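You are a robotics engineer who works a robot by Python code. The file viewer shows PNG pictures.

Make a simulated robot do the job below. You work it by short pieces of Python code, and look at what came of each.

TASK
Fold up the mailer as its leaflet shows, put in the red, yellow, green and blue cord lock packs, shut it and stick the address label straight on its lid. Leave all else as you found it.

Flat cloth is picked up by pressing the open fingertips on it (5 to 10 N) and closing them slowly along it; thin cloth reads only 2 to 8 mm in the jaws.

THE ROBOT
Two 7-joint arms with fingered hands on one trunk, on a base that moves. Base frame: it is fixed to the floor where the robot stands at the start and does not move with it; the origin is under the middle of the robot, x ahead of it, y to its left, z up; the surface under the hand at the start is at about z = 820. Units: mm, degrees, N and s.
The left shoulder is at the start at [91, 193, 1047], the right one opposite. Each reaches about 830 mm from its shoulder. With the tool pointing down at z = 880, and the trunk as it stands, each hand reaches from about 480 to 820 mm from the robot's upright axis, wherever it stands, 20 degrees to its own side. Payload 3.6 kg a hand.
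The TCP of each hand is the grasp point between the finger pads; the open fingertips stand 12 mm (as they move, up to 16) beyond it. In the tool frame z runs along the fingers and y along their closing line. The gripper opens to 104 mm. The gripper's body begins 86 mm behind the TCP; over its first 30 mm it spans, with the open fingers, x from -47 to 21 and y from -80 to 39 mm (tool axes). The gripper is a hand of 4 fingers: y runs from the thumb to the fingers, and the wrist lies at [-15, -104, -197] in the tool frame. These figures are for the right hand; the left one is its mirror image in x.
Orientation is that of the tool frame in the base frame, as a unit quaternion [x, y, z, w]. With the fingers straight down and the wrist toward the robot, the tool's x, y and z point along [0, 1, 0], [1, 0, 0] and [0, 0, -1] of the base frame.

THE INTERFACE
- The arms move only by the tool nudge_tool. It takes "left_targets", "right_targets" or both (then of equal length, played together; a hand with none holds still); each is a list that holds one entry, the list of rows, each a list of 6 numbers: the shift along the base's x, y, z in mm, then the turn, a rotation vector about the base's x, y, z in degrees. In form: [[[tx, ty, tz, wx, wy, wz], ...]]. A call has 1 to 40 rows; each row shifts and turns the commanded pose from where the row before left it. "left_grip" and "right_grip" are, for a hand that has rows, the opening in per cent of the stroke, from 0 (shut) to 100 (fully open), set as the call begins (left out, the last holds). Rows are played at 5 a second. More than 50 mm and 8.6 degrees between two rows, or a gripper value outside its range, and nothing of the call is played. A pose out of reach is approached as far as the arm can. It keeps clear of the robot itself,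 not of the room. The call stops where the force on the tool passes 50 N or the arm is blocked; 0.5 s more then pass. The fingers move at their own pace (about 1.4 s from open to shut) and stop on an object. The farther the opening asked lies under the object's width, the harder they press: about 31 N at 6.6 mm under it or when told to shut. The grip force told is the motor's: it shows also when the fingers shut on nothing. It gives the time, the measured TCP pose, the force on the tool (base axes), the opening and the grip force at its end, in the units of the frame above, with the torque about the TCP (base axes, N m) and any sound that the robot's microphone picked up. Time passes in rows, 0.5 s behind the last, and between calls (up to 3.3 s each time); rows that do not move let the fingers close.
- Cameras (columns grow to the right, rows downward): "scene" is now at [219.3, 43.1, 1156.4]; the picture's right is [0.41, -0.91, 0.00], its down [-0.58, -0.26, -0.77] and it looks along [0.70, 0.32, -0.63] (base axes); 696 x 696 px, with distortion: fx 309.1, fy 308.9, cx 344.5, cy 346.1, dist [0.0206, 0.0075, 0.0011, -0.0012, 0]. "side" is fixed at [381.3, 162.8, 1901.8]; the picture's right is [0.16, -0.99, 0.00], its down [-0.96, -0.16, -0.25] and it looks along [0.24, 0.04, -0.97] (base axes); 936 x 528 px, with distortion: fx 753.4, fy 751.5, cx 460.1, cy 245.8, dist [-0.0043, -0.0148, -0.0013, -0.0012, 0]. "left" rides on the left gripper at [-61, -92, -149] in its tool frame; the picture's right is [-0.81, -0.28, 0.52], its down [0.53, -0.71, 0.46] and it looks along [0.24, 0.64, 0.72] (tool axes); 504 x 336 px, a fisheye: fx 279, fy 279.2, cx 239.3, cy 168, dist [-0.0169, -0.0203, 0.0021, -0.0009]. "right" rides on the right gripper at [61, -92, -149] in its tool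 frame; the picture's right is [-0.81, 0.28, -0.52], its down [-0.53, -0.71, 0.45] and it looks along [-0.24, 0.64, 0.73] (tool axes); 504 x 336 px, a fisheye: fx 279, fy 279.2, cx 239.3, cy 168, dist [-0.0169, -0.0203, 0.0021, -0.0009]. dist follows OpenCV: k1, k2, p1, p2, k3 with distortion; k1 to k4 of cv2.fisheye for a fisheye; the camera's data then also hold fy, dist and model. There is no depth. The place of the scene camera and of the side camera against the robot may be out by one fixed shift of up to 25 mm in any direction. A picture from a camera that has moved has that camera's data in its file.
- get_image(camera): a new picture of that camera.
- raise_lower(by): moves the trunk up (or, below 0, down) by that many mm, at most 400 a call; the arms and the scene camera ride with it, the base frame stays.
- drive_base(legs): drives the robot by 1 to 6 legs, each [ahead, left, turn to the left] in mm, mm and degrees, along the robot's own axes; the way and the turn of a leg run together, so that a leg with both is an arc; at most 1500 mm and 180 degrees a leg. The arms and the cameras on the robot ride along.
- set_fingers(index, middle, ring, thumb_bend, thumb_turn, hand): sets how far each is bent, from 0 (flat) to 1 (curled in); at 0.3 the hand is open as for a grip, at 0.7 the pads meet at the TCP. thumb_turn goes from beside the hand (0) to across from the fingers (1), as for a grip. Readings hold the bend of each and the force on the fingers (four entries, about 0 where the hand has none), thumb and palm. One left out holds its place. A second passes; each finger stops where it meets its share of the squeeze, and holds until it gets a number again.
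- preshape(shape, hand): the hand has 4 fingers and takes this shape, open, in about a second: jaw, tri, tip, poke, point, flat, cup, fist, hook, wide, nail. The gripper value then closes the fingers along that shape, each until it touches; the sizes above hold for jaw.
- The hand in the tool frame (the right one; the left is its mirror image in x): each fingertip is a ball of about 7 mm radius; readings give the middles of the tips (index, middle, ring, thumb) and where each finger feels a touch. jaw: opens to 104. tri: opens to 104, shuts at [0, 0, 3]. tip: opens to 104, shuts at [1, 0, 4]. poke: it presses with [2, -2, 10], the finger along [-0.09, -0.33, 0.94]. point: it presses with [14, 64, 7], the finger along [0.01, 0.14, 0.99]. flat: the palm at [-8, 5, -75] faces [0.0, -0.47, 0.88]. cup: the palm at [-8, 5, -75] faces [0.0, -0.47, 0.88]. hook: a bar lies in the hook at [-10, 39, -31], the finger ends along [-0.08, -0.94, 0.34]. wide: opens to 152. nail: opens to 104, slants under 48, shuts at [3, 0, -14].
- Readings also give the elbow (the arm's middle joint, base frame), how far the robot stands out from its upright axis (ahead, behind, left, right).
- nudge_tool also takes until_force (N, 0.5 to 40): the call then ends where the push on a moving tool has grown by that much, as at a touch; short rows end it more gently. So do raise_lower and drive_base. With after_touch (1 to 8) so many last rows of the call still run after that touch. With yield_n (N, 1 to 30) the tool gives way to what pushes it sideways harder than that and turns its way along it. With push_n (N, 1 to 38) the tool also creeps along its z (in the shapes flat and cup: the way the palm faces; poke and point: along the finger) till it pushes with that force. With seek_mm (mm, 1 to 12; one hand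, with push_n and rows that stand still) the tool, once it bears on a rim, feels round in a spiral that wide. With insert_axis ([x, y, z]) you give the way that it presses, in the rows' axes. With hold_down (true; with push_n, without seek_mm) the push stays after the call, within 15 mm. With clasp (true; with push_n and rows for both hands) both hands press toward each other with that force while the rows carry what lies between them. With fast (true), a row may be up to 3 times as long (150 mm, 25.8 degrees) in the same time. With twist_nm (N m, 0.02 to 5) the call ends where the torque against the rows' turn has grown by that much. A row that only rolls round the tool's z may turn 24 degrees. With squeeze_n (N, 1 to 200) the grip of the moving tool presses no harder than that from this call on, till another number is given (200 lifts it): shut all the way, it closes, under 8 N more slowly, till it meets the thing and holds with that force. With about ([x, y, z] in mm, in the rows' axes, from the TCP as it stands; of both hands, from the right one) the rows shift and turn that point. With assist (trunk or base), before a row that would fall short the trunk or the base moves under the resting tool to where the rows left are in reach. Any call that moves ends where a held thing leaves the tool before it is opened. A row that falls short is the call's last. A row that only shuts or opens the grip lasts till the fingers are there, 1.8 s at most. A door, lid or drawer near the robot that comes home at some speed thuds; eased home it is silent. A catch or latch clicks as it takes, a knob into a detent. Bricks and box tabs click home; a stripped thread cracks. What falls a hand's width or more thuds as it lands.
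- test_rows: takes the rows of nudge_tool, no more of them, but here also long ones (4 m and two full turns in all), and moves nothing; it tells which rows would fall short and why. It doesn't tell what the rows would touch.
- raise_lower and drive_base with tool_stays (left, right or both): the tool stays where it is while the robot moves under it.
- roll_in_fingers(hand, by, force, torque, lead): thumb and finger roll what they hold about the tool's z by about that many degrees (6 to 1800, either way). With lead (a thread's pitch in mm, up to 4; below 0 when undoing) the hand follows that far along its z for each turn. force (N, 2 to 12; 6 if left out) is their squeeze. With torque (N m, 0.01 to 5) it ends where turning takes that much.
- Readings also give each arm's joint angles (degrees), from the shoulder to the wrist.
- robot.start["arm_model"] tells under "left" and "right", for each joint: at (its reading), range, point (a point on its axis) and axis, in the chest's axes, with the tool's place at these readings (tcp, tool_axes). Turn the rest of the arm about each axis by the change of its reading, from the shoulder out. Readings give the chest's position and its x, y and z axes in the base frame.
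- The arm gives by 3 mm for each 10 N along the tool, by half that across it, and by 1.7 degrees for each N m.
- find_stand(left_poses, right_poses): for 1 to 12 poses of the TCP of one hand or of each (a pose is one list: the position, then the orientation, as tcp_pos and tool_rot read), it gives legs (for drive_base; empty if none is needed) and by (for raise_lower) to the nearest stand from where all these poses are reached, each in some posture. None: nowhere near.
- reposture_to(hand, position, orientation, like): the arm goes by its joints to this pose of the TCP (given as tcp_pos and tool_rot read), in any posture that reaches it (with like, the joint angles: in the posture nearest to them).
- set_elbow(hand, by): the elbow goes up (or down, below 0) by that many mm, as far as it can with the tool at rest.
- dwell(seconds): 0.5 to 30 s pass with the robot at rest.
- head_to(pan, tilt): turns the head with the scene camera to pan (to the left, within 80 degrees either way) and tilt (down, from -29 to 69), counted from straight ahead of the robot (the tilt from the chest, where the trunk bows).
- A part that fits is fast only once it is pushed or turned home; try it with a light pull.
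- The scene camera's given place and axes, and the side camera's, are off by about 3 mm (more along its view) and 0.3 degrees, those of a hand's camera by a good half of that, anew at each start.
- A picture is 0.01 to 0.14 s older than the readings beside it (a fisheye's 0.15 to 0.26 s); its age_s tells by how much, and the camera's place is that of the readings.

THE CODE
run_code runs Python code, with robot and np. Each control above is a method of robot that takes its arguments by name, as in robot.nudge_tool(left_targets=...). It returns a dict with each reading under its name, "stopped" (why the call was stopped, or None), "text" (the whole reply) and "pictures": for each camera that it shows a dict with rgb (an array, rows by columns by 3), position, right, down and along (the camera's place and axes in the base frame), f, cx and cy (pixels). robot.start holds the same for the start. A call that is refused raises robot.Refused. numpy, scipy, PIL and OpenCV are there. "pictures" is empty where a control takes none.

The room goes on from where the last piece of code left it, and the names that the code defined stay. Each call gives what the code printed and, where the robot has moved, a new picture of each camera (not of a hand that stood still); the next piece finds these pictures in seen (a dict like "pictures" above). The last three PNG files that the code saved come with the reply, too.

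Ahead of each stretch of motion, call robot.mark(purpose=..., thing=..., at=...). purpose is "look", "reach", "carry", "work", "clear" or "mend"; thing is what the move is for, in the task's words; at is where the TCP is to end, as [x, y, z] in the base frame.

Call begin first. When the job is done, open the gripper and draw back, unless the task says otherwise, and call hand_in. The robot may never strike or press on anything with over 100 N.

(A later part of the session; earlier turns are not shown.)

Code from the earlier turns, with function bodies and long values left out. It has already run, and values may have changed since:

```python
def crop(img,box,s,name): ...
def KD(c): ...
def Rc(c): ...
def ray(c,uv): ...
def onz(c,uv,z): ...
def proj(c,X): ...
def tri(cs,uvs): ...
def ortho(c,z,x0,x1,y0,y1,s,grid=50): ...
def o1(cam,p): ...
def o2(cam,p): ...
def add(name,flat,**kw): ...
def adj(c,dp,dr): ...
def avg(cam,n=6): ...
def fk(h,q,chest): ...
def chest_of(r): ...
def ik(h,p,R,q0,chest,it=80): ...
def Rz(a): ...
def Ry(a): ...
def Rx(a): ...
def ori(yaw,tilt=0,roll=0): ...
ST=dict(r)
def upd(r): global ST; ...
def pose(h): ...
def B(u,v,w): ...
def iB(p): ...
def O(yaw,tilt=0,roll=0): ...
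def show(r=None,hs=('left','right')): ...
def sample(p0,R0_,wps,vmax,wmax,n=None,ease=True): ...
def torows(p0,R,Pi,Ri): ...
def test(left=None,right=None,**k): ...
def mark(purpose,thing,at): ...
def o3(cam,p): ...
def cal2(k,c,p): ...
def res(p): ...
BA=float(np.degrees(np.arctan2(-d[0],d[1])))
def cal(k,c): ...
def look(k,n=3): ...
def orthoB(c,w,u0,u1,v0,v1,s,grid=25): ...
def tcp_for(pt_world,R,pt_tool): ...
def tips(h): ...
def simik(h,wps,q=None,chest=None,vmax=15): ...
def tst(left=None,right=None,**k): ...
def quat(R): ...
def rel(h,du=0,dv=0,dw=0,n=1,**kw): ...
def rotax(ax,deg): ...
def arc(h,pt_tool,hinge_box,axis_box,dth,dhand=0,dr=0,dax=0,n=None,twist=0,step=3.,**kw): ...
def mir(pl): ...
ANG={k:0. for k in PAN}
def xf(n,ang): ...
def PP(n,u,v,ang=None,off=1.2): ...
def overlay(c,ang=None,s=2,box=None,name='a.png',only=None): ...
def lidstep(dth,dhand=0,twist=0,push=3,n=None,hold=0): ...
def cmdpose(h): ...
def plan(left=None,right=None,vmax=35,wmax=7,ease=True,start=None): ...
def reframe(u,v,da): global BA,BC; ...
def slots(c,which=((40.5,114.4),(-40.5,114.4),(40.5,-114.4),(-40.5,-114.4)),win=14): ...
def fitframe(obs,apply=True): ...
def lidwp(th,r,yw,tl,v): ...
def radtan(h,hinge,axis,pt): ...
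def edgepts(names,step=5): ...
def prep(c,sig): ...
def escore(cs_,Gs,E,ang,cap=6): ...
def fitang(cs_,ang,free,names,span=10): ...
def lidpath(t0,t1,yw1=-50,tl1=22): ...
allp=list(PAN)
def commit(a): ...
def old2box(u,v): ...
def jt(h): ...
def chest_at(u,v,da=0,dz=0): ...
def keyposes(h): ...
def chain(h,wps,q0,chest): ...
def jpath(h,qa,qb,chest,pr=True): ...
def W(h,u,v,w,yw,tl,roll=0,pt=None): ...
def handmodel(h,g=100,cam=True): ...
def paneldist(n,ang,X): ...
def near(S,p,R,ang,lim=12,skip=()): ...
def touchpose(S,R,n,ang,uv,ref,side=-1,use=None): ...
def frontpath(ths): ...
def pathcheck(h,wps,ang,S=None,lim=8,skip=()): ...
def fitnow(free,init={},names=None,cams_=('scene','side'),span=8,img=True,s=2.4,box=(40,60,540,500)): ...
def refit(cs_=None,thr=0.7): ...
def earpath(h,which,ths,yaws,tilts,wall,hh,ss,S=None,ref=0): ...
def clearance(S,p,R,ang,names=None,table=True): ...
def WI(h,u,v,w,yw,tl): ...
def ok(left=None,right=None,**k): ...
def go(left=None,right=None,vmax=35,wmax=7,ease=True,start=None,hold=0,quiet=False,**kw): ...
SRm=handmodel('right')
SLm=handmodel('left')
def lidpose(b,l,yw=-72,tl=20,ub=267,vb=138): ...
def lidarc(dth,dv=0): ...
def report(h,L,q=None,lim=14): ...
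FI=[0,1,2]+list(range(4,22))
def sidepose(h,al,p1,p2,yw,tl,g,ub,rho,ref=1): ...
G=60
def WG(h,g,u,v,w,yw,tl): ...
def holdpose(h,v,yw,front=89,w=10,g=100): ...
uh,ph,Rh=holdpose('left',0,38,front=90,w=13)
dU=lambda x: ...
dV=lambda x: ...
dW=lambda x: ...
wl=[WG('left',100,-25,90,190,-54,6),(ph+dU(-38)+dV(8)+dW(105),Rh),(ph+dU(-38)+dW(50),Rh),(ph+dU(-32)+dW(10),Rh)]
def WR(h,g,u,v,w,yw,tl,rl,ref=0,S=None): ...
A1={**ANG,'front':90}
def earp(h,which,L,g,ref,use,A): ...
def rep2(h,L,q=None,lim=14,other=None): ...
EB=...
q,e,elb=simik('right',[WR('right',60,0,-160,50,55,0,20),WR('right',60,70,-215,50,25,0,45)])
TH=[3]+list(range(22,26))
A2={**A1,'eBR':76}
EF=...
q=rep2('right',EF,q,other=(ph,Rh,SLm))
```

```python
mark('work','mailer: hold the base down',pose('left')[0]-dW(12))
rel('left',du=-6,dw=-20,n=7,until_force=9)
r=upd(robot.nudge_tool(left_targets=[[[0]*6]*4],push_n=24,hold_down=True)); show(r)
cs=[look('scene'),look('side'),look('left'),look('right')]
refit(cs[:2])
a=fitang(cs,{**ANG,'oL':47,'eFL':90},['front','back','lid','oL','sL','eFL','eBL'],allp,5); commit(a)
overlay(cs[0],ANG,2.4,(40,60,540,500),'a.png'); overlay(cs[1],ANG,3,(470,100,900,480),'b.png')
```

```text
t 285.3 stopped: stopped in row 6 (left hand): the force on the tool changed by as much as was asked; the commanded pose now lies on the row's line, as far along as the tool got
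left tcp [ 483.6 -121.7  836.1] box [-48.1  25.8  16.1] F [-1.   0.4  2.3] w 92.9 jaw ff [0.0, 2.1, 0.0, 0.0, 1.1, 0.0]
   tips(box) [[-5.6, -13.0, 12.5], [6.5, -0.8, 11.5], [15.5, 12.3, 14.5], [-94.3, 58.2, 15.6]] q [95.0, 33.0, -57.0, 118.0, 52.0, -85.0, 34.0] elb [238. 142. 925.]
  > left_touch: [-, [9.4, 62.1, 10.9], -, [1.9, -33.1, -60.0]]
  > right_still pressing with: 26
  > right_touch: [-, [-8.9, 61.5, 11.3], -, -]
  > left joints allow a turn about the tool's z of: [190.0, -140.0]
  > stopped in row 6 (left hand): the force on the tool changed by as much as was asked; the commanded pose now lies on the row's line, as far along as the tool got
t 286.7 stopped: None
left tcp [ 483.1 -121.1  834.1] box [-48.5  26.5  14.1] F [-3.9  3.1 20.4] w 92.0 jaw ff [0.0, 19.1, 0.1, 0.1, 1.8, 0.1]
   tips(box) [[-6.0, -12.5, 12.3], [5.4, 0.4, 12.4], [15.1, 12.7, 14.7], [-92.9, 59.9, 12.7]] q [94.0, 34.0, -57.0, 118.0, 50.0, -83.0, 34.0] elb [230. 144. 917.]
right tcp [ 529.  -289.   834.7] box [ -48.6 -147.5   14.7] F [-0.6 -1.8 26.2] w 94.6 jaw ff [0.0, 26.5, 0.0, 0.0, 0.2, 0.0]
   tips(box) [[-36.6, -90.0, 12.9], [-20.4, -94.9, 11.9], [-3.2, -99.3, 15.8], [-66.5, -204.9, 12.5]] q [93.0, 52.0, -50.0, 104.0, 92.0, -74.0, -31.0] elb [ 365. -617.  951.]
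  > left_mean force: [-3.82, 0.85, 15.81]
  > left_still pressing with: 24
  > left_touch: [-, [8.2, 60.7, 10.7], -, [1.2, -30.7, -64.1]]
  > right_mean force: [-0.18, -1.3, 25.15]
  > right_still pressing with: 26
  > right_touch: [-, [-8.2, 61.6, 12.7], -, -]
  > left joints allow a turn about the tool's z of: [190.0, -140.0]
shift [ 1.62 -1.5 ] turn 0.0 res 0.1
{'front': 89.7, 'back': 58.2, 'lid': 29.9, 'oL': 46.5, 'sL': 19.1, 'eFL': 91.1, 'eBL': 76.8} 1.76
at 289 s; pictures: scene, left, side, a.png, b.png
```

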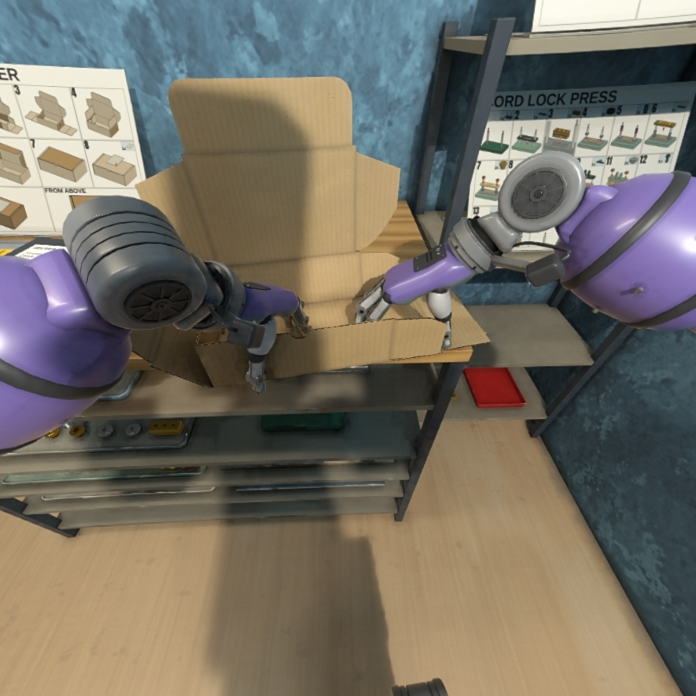

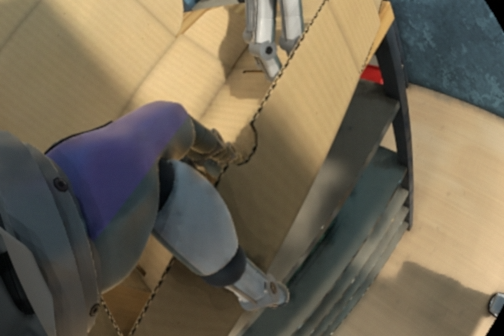

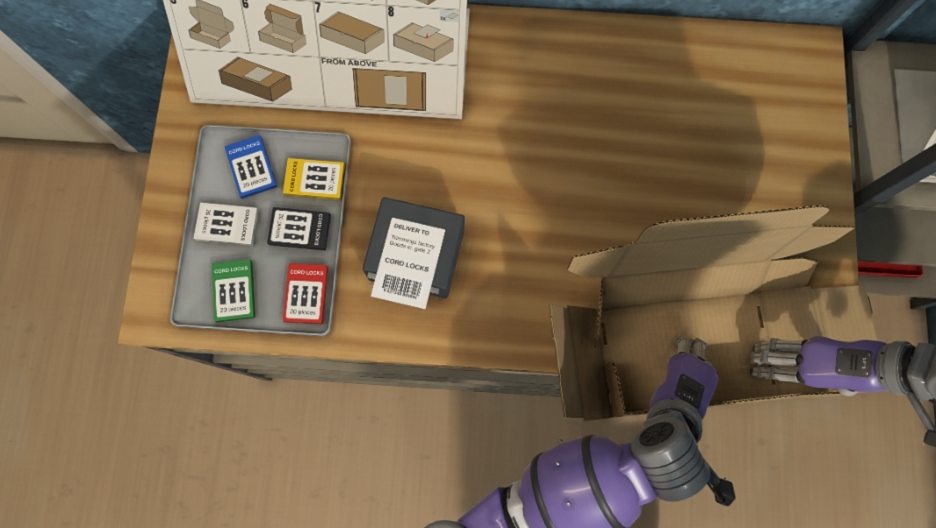

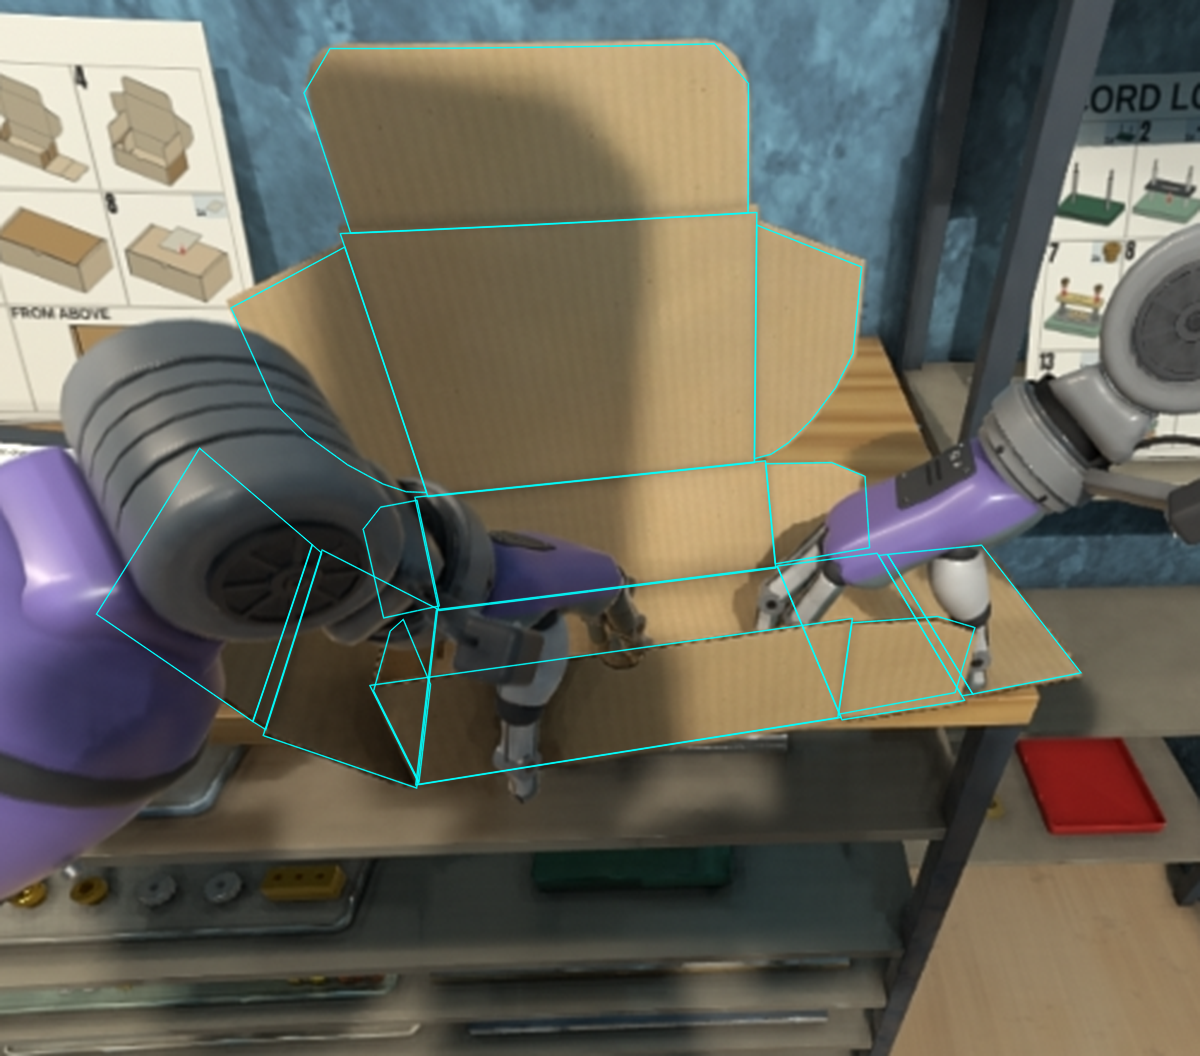

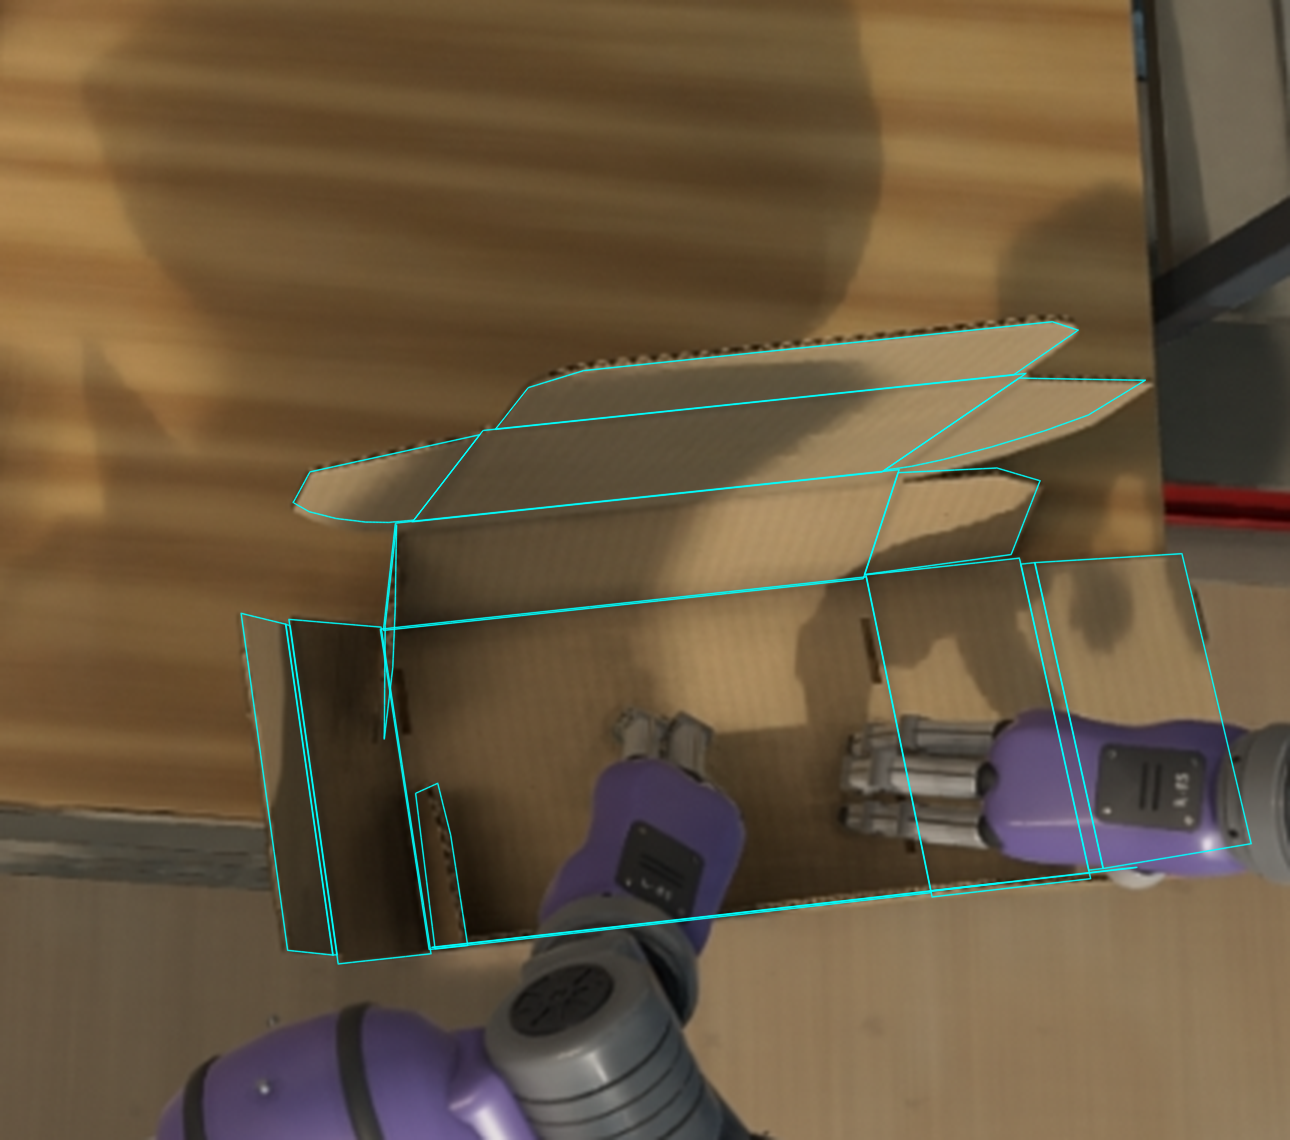

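```python
ANG.update(back=60,lid=27.5)
S60=handmodel('right',60)
EB=earp('right','B',[(0,56,54,(10,0,52)),(30,53,54,(10,0,54)),(60,48,54,(12,0,55)),(90,44,54,(15,0,55)),(110,42,55,(18,0,55)),(132,40,56,(20,0,55))],60,0,FI,ANG)
t0=iB(EB[0][0]+EB[0][1]@S60[0,:3]); print(t0)
p,R=pose('right')
wr=[(p+dU(18)+dW(18)+dV(-6),R),WR('right',60,25,-170,52,52,0,20),WR('right',60,80,-212,54,26,0,40),WR('right',60,t0[0]+10,-208,t0[2]+1,10,0,52),WR('right',60,t0[0]+10,t0[1]-4,t0[2]-1,10,0,52)]
pathcheck('right',wr,ANG,S60,lim=14); pathcheck('right',wr[:2],ANG,SRm,lim=14)
q,e,elb=simik('right',wr); print(q,e,elb)
q=rep2('right',EB,q,other=(*pose('left'),SLm))
tst(right=wr+[x[:2] for x in EB],vmax=30)
```

```text
[ 110.93 -172.     45.7 ]
right near: {'base': (11, 1, 0.0), 'eFR': (8, 24, 0.0), 'oR': (11, 1, 0.0), 'table': (13, 1, 0.0), 'eBR': (9, 0, 0.96)}
right near: {'base': (11, 1, 0.0), 'eFR': (9, 24, 0.0), 'sR': (11, 3, 0.0), 'iR': (11, 3, 0.0), 'table': (13, 1, 0.0)}
[ 87.  40. -31.  67.  99. -66.   9.] 0.0 [ 374. -568.  918.]
[111, -172, 46] [117, -195, 21] [36, -190, 41] 8.0 [85, 41, -30, 72, 98, -65, 12] 0.0 [ 367. -575.  912.] 164.0 {'eBR': (0, 0)}
[85, -169, 57] [91, -191, 32] [10, -187, 53] 8.0 [80, 44, -27, 80, 98, -65, 17] 0.0 [ 351. -594.  904.] 156.0 {'eBR': (0, 0)}
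[63, -152, 64] [69, -173, 38] [-11, -172, 60] 8.0 [77, 45, -25, 86, 99, -65, 19] 0.0 [ 342. -600.  898.] 137.0 {'eBR': (0, 0)}
[51, -126, 66] [59, -147, 40] [-22, -150, 62] 8.0 [77, 44, -25, 89, 98, -66, 21] 0.0 [ 344. -593.  893.] 109.0 {'eBR': (0, 0)}
[50, -107, 65] [58, -127, 39] [-22, -135, 60] 8.0 [78, 41, -26, 87, 98, -68, 19] 0.0 [ 351. -579.  891.] 91.0 {'eBR': (0, 0)}
[55, -87, 60] [64, -108, 34] [-16, -118, 55] 9.0 [80, 38, -28, 85, 97, -68, 18] 0.0 [ 359. -563.  888.] 78.0 {'back': (12, 18), 'eBR': (0, 1)}
22 ['every row is in reach']
at 291 s; pictures: scene, side
```

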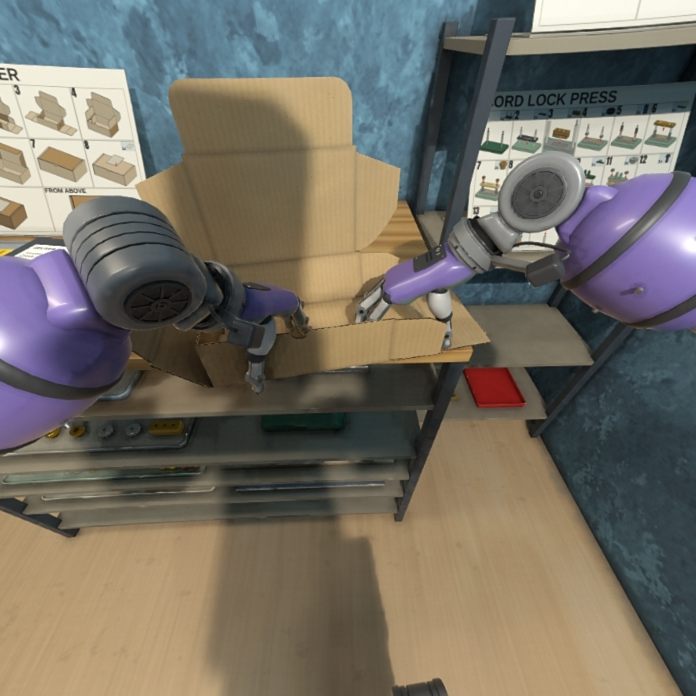

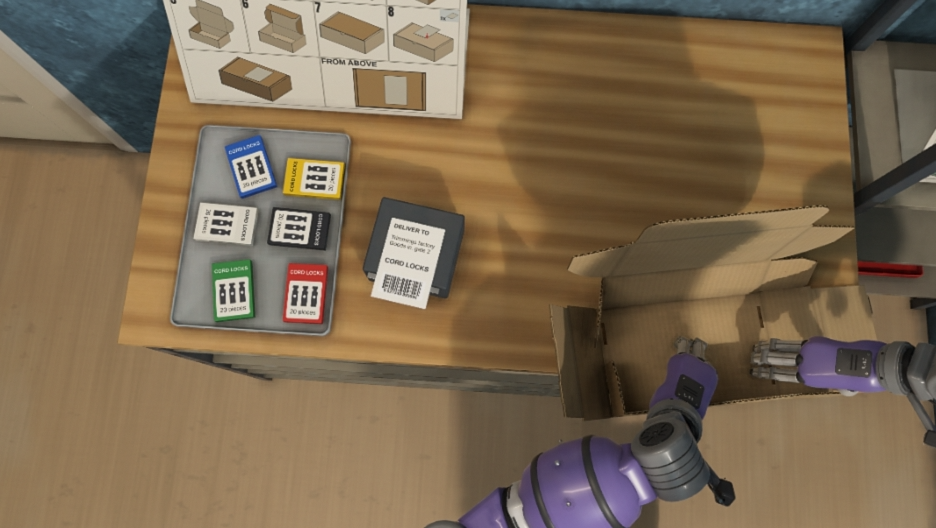

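```python
EB=EB[:4]+earp('right','B',[(110,42,55,(18,0,55))],60,0,FI,{**ANG,'back':58})+earp('right','B',[(132,40,56,(20,0,55))],60,0,FI,{**ANG,'back':56})
mark('reach','mailer: right back ear',wr[-1][0])
go(right=wr,vmax=30,right_grip=60)
mark('work','mailer: fold the right back ear in',EB[-1][0])
r=go(right=[x[:2] for x in EB],vmax=12,wmax=4,hold=3)
cs=fitnow(['back','lid','eBR'],init={'eBR':128,'back':57},img=True,span=8,cams_=('scene','side','left'))
```

```text
t 296.0 stopped: None
right tcp [ 671.  -297.1  851.9] box [  84.5 -191.4   31.9] F [0.7 0.1 1.2] w 64.9 jaw ff [0.1, 0.1, 0.1, 0.0, 0.1, 0.0]
   tips(box) [[120.6, -178.1, 34.0], [123.4, -188.1, 19.9], [125.7, -200.4, 10.9], [45.3, -195.8, 30.2]] q [91.0, 44.0, -43.0, 66.0, 109.0, -61.0, 6.0] elb [ 375. -582.  931.]
  > left_still pressing with: 24
  > left_touch: [-, [7.9, 64.3, 10.8], -, [0.0, -29.3, -65.2]]
  > right joints allow a turn about the tool's z of: [100.0, -40.0]
t 300.7 stopped: None
right tcp [ 591.4 -231.5  878. ] box [  25.1 -107.1   58. ] F [-1.  -0.9  1.4] w 64.1 jaw ff [0.0, 1.0, 0.1, 0.1, 0.1, 0.0]
   tips(box) [[58.7, -88.4, 60.6], [61.6, -96.6, 46.9], [66.9, -108.5, 36.5], [-12.9, -117.5, 56.2]] q [88.0, 45.0, -44.0, 84.0, 108.0, -58.0, 15.0] elb [ 368. -589.  924.]
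  > left_mean force: [-3.55, 1.02, 23.01]
  > left_still pressing with: 24
  > left_touch: [-, [8.3, 62.2, 10.9], -, [-0.9, -30.7, -65.1]]
  > right_mean force: [0.09, -0.89, 0.37]
  > right_touch: [-, [-10.4, 56.7, -3.1], -, -]
  > right joints allow a turn about the tool's z of: [130.0, -70.0]
{'back': 51.0, 'lid': 26.2, 'eBR': 132.4} 1.444
at 303 s; pictures: scene, right, side, a.png, b.png, c.png
```

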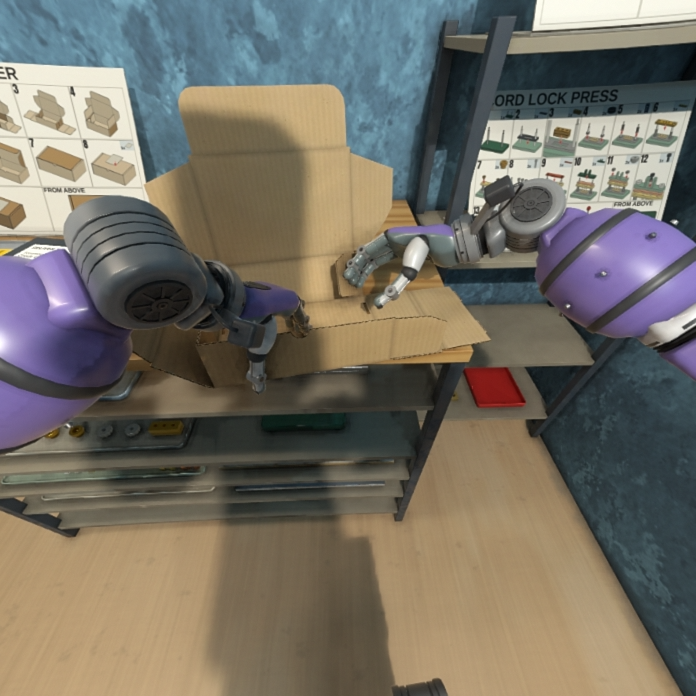

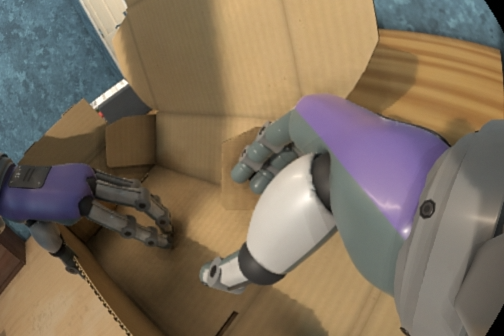

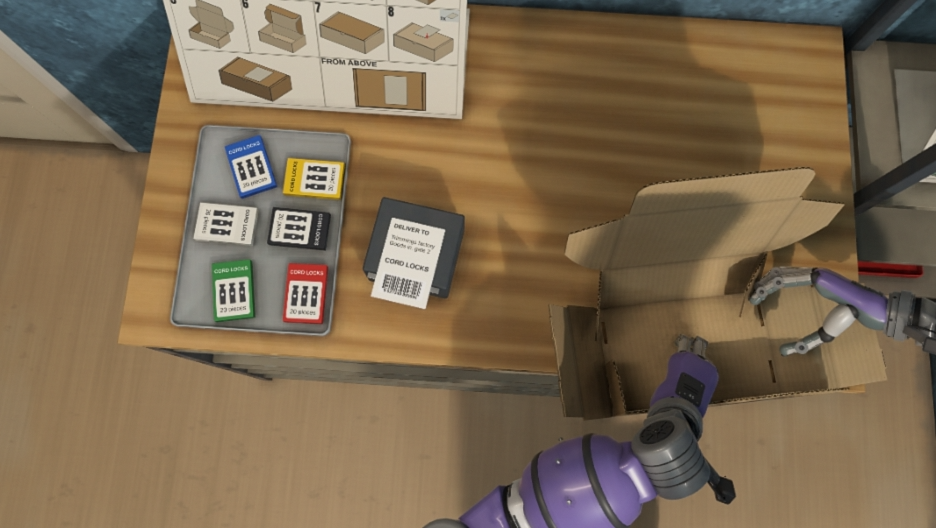

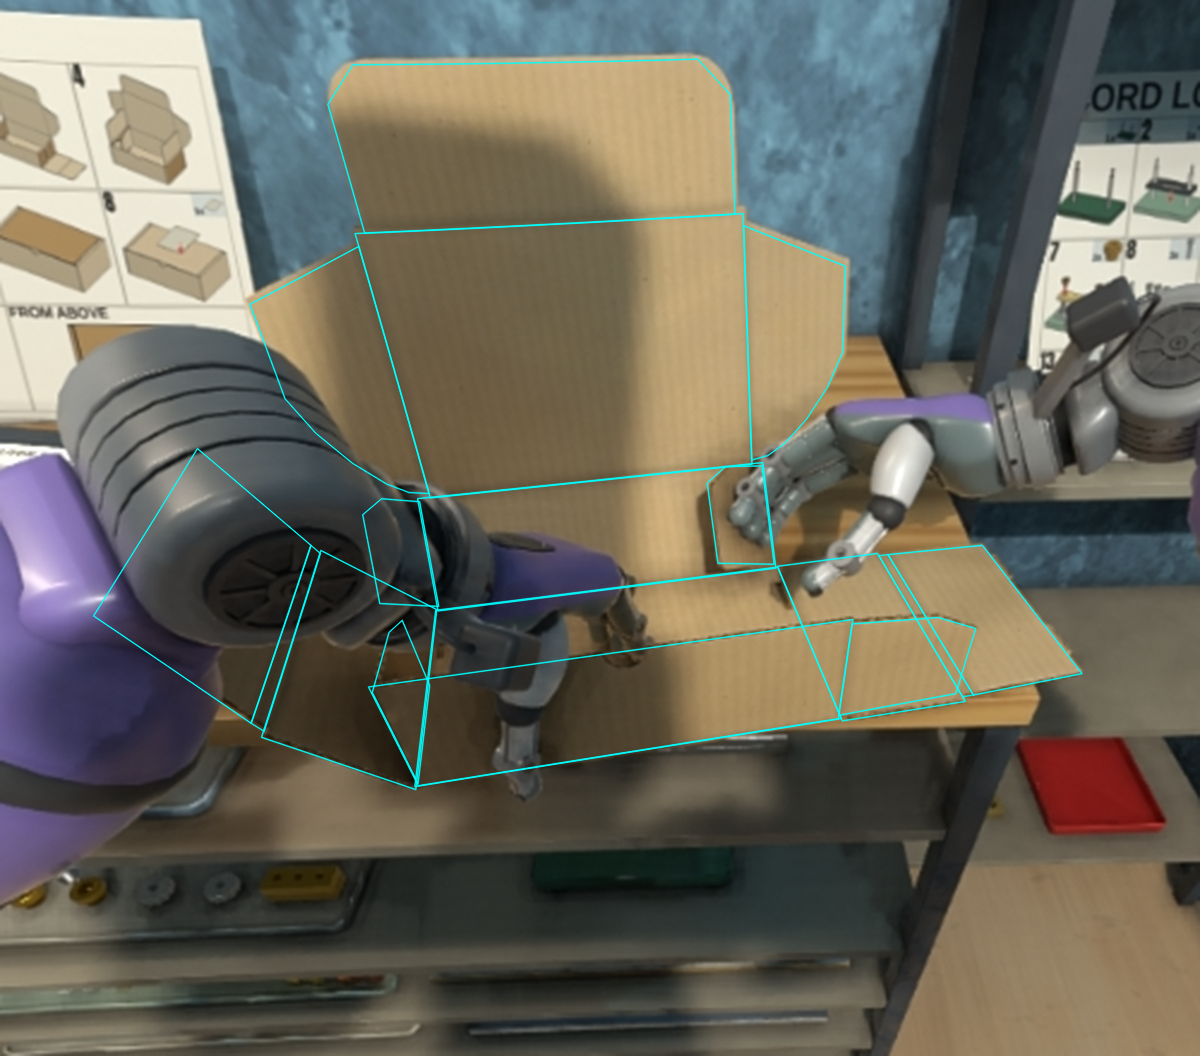

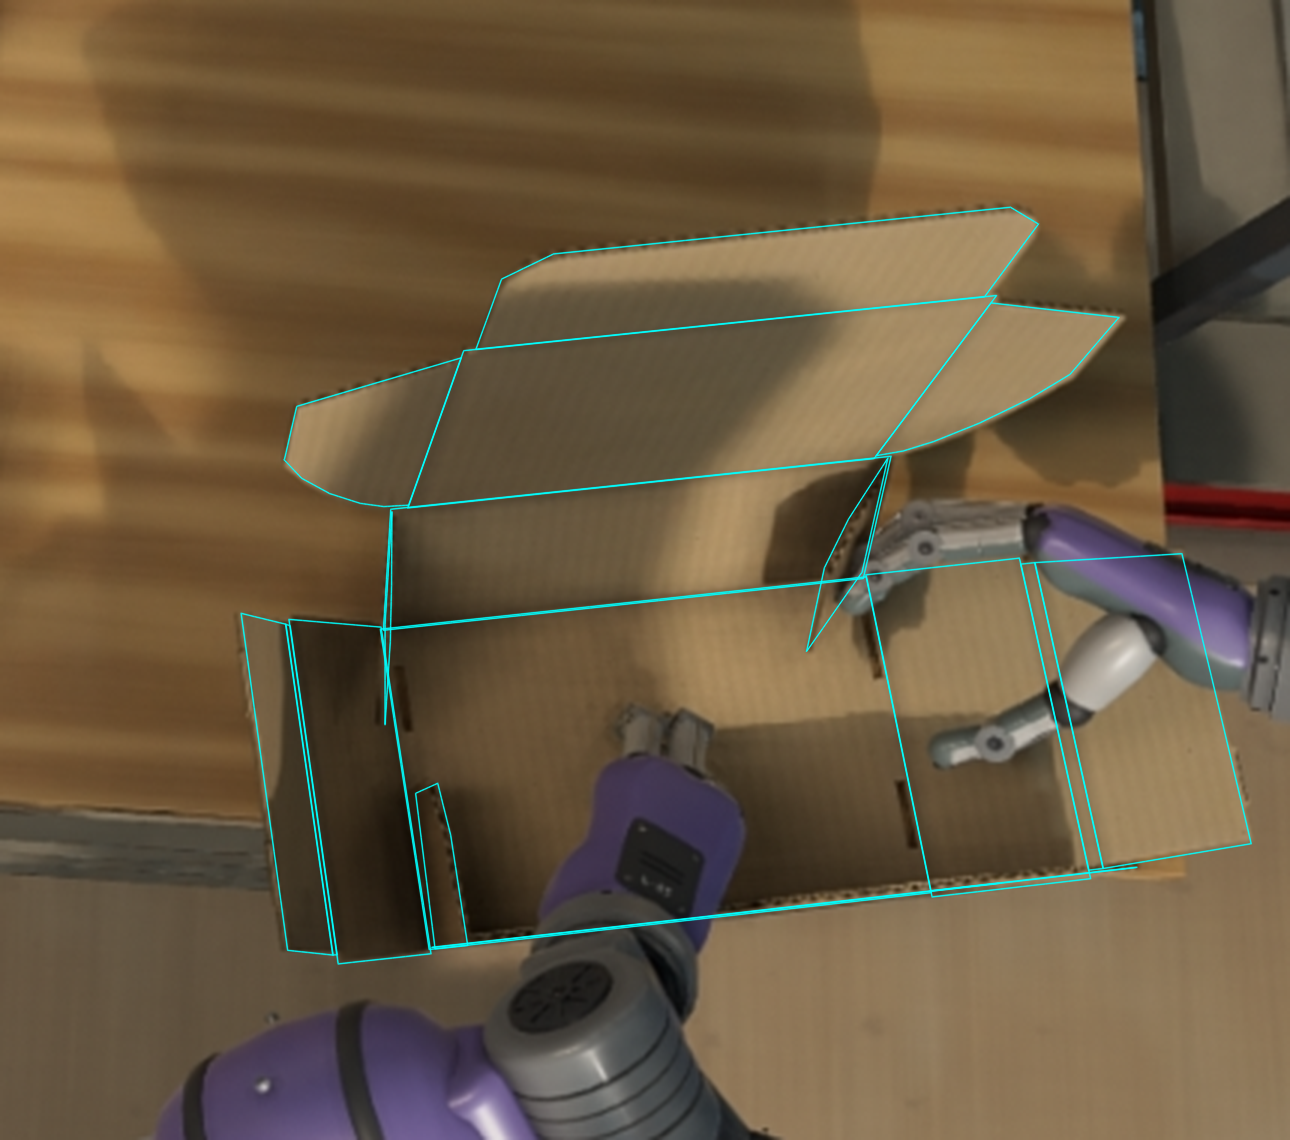

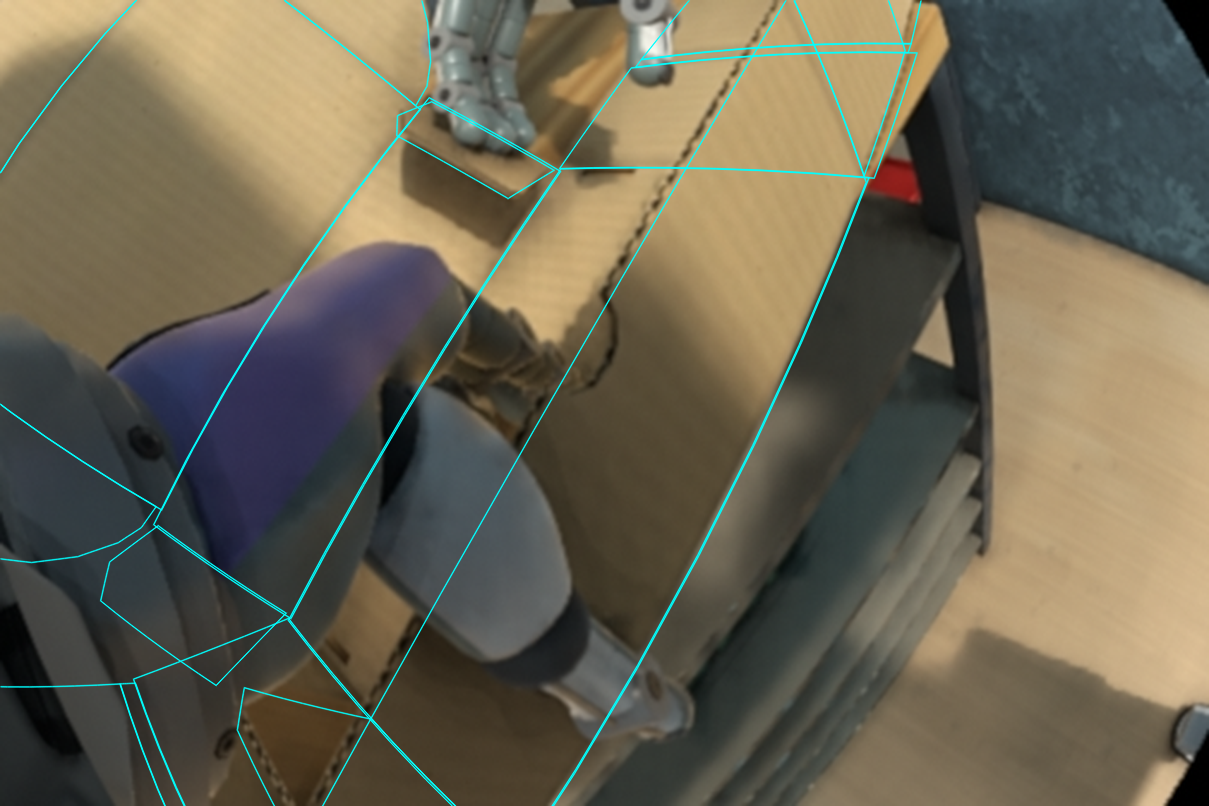

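```python
S30=handmodel('right',30)
A2={**ANG,'eBR':75}
EF=earp('right','F',[(0,46,56,(4,0,58)),(30,46,56,(2,0,58)),(60,46,56,(-2,0,58)),(90,46,56,(-6,0,58)),(110,46,56,(-8,0,58)),(132,46,56,(-10,0,58))],30,3,TH,A2)
t0=iB(EF[0][0]+EF[0][1]@S30[3,:3]); print(t0)
wr0=[WR('right',60,52,-125,64,16,0,55),WR('right',60,42,-165,60,12,0,56)]
wr=[WR('right',30,-45,-208,52,6,0,58,3),WR('right',30,t0[0]-10,-208,t0[2],4,0,58,3),WR('right',30,t0[0]-8,t0[1]-4,t0[2],4,0,58,3)]
pathcheck('right',wr0+wr,A2,S30,lim=14)
q,e,elb=simik('right',wr0+wr); print(q,e,elb)
q=rep2('right',EF,q,other=(*pose('left'),SLm))
tst(right=wr0+wr+[x[:2] for x in EF],vmax=30)
```

```text
[ -84.24 -174.     47.16]
right near: {'eBR': (-8, 12, 0.0), 'eFR': (8, 3, 0.94)}
[ 45.  57.  -5. 114.  97. -52.  32.] 0.0 [ 243. -674.  885.]
[-39, -167, 52] [-36, -187, 25] [-84, -174, 47] 8.0 [47, 56, -6, 113, 96, -53, 33] 0.0 [ 250. -667.  880.] 137.0 {'eFR': (0, 3)}
[-9, -165, 52] [-7, -186, 26] [-55, -170, 47] 8.0 [54, 52, -10, 108, 91, -54, 35] 0.0 [ 270. -648.  872.] 132.0 {'eFR': (0, 3)}
[14, -150, 52] [15, -171, 26] [-32, -153, 47] 8.0 [58, 49, -14, 108, 83, -52, 42] 0.0 [ 283. -634.  867.] 119.0 {'eFR': (0, 3), 'eBR': (10, 0)}
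[26, -127, 52] [25, -148, 26] [-20, -126, 47] 8.0 [60, 47, -18, 111, 72, -51, 53] 0.0 [ 291. -621.  860.] 94.0 {'eFR': (0, 3), 'eBR': (-6, 4)}
[25, -109, 52] [24, -130, 26] [-21, -106, 47] 8.0 [60, 45, -20, 114, 64, -51, 61] 0.0 [ 293. -613.  854.] 75.0 {'eFR': (0, 3), 'eBR': (-7, 11)}
[17, -90, 52] [14, -111, 26] [-29, -86, 47] 8.0 [59, 43, -21, 119, 56, -52, 68] 0.0 [ 290. -606.  846.] 58.0 {'front': (9, 25), 'eFR': (0, 3), 'eBR': (-6, 13)}
14 ['every row is in reach']
at 305 s; pictures: scene, side
```

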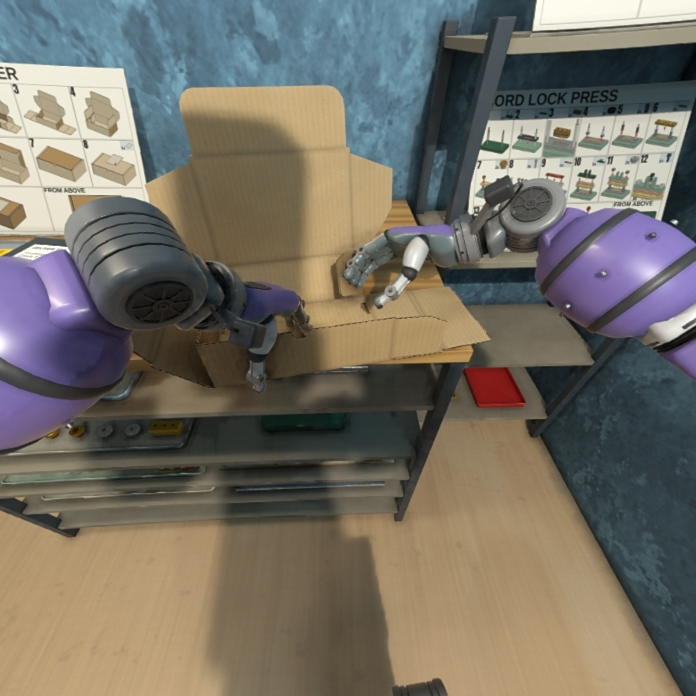

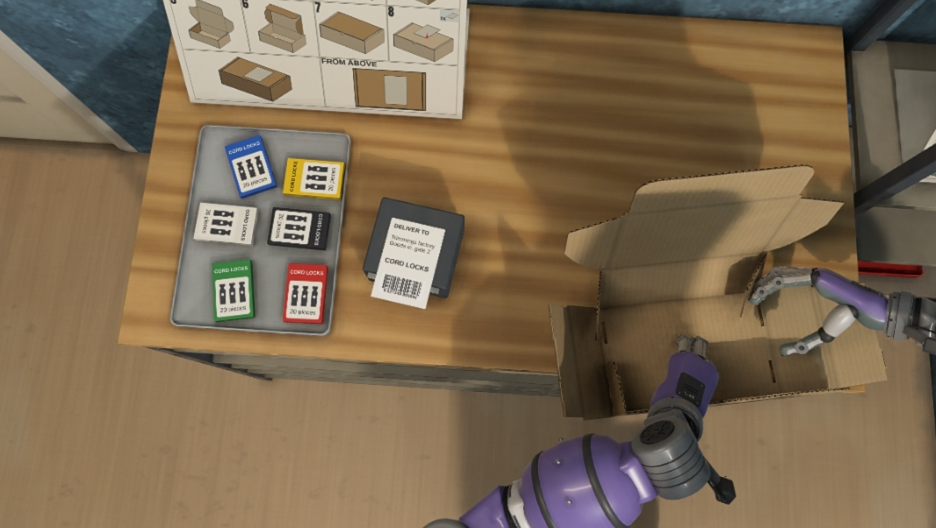

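```python
S12=handmodel('right',12)
EF=earp('right','F',[(0,46,56,(4,0,58)),(30,46,56,(2,0,58)),(60,46,56,(-2,0,58)),(90,46,56,(-6,0,58)),(110,46,56,(-8,0,58)),(132,46,56,(-10,0,58))],12,3,TH,A2)
t0=iB(EF[0][0]+EF[0][1]@S12[3,:3])
wr=[WR('right',12,-35,-208,52,6,0,58,3),WR('right',12,t0[0]-9,-208,t0[2],4,0,58,3),WR('right',12,t0[0]-6,t0[1]-4,t0[2],4,0,58,3)]
rep2('right',EF)
mark('clear','mailer: right back ear',wr0[-1][0])
go(right=wr0,vmax=28,quiet=True)
mark('reach','mailer: right front ear',wr[-1][0])
go(right=wr,vmax=26,right_grip=12)
print(ST['right_fingertips'])
mark('work','mailer: fold the right front ear in',EF[-1][0])
r=go(right=[x[:2] for x in EF],vmax=12,wmax=4,hold=3)
cs=fitnow(['back','lid','eBR','eFR','front'],init={'eBR':75,'eFR':128},img=True,span=8,cams_=('scene','side','right'))
```

```text
[-57, -168, 52] [-55, -189, 26] [-84, -174, 47] 8.0 [49, 67, -16, 115, 105, -41, 30] 0.0 [ 248. -697.  931.]  {'eFR': (0, 3)}
[-28, -165, 52] [-26, -186, 26] [-55, -170, 47] 8.0 [54, 61, -17, 110, 98, -45, 34] 0.0 [ 266. -675.  906.]  {'eFR': (0, 3)}
[-4, -150, 52] [-4, -171, 26] [-32, -153, 47] 8.0 [59, 57, -20, 110, 87, -45, 44] 0.0 [ 280. -658.  894.]  {'eFR': (0, 3)}
[7, -125, 52] [6, -146, 26] [-20, -126, 47] 8.0 [61, 53, -24, 113, 73, -44, 57] 0.0 [ 290. -643.  883.]  {'eFR': (0, 3), 'eBR': (7, 5)}
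[7, -106, 52] [5, -127, 26] [-21, -106, 47] 8.0 [61, 51, -25, 116, 65, -45, 65] 0.0 [ 293. -634.  875.]  {'eFR': (0, 3), 'eBR': (-1, 12)}
[-2, -87, 52] [-4, -108, 26] [-29, -86, 47] 8.0 [60, 48, -26, 121, 55, -48, 73] 0.0 [ 291. -625.  864.]  {'front': (2, 25), 'eFR': (0, 3), 'eBR': (4, 13)}
t 309.0 stopped: None
right tcp [ 513.  -327.2  867.1] box [ -75.8 -178.6   47.1] F [ 0.3 -1.1 -0.1] w 12.0 jaw ff [0.1, 0.0, 0.1, 0.0, 0.1, 0.0]
   tips(box) [[-62.2, -171.1, 50.3], [-61.8, -180.2, 36.4], [-60.9, -190.6, 24.4], [-91.2, -178.0, 45.9]] q [59.0, 77.0, -32.0, 115.0, 117.0, -32.0, 23.0] elb [ 253. -710.  979.]
  > left_still pressing with: 24
  > left_touch: [-, [7.5, 62.7, 11.1], -, [-1.0, -30.5, -64.5]]
  > right joints allow a turn about the tool's z of: [180.0, -170.0]
[[6.3, 14.1, 3.8], [-10.4, 13.9, 3.4], [-26.1, 14.2, 0.9], [-0.2, -15.3, 2.2]]
t 313.1 stopped: None
right tcp [ 548.  -228.9  869.5] box [-16.  -93.1  49.5] F [ 0.1 -0.2  0.1] w 11.0 jaw ff [0.0, 0.1, 0.1, 0.0, 0.8, 0.0]
   tips(box) [[-1.0, -89.1, 52.9], [-2.8, -98.1, 38.9], [-4.3, -108.5, 26.9], [-29.2, -88.3, 48.3]] q [72.0, 59.0, -43.0, 121.0, 53.0, -37.0, 85.0] elb [ 306. -650.  920.]
  > left_mean force: [-2.24, 0.3, 23.61]
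  > left_still pressing with: 24
  > left_touch: [-, [8.4, 62.9, 10.7], -, [-1.1, -29.9, -64.6]]
  > right_mean force: [0.75, -0.27, 0.18]
  > right_touch: [-, -, -, [2.8, -22.4, 6.0]]
  > right joints allow a turn about the tool's z of: [130.0, -20.0]
{'back': 48.3, 'lid': 27.1, 'eBR': 79.3, 'eFR': 135.9, 'front': 92.6} 1.647
at 315 s; pictures: scene, right, side, a.png, b.png, c.png
```

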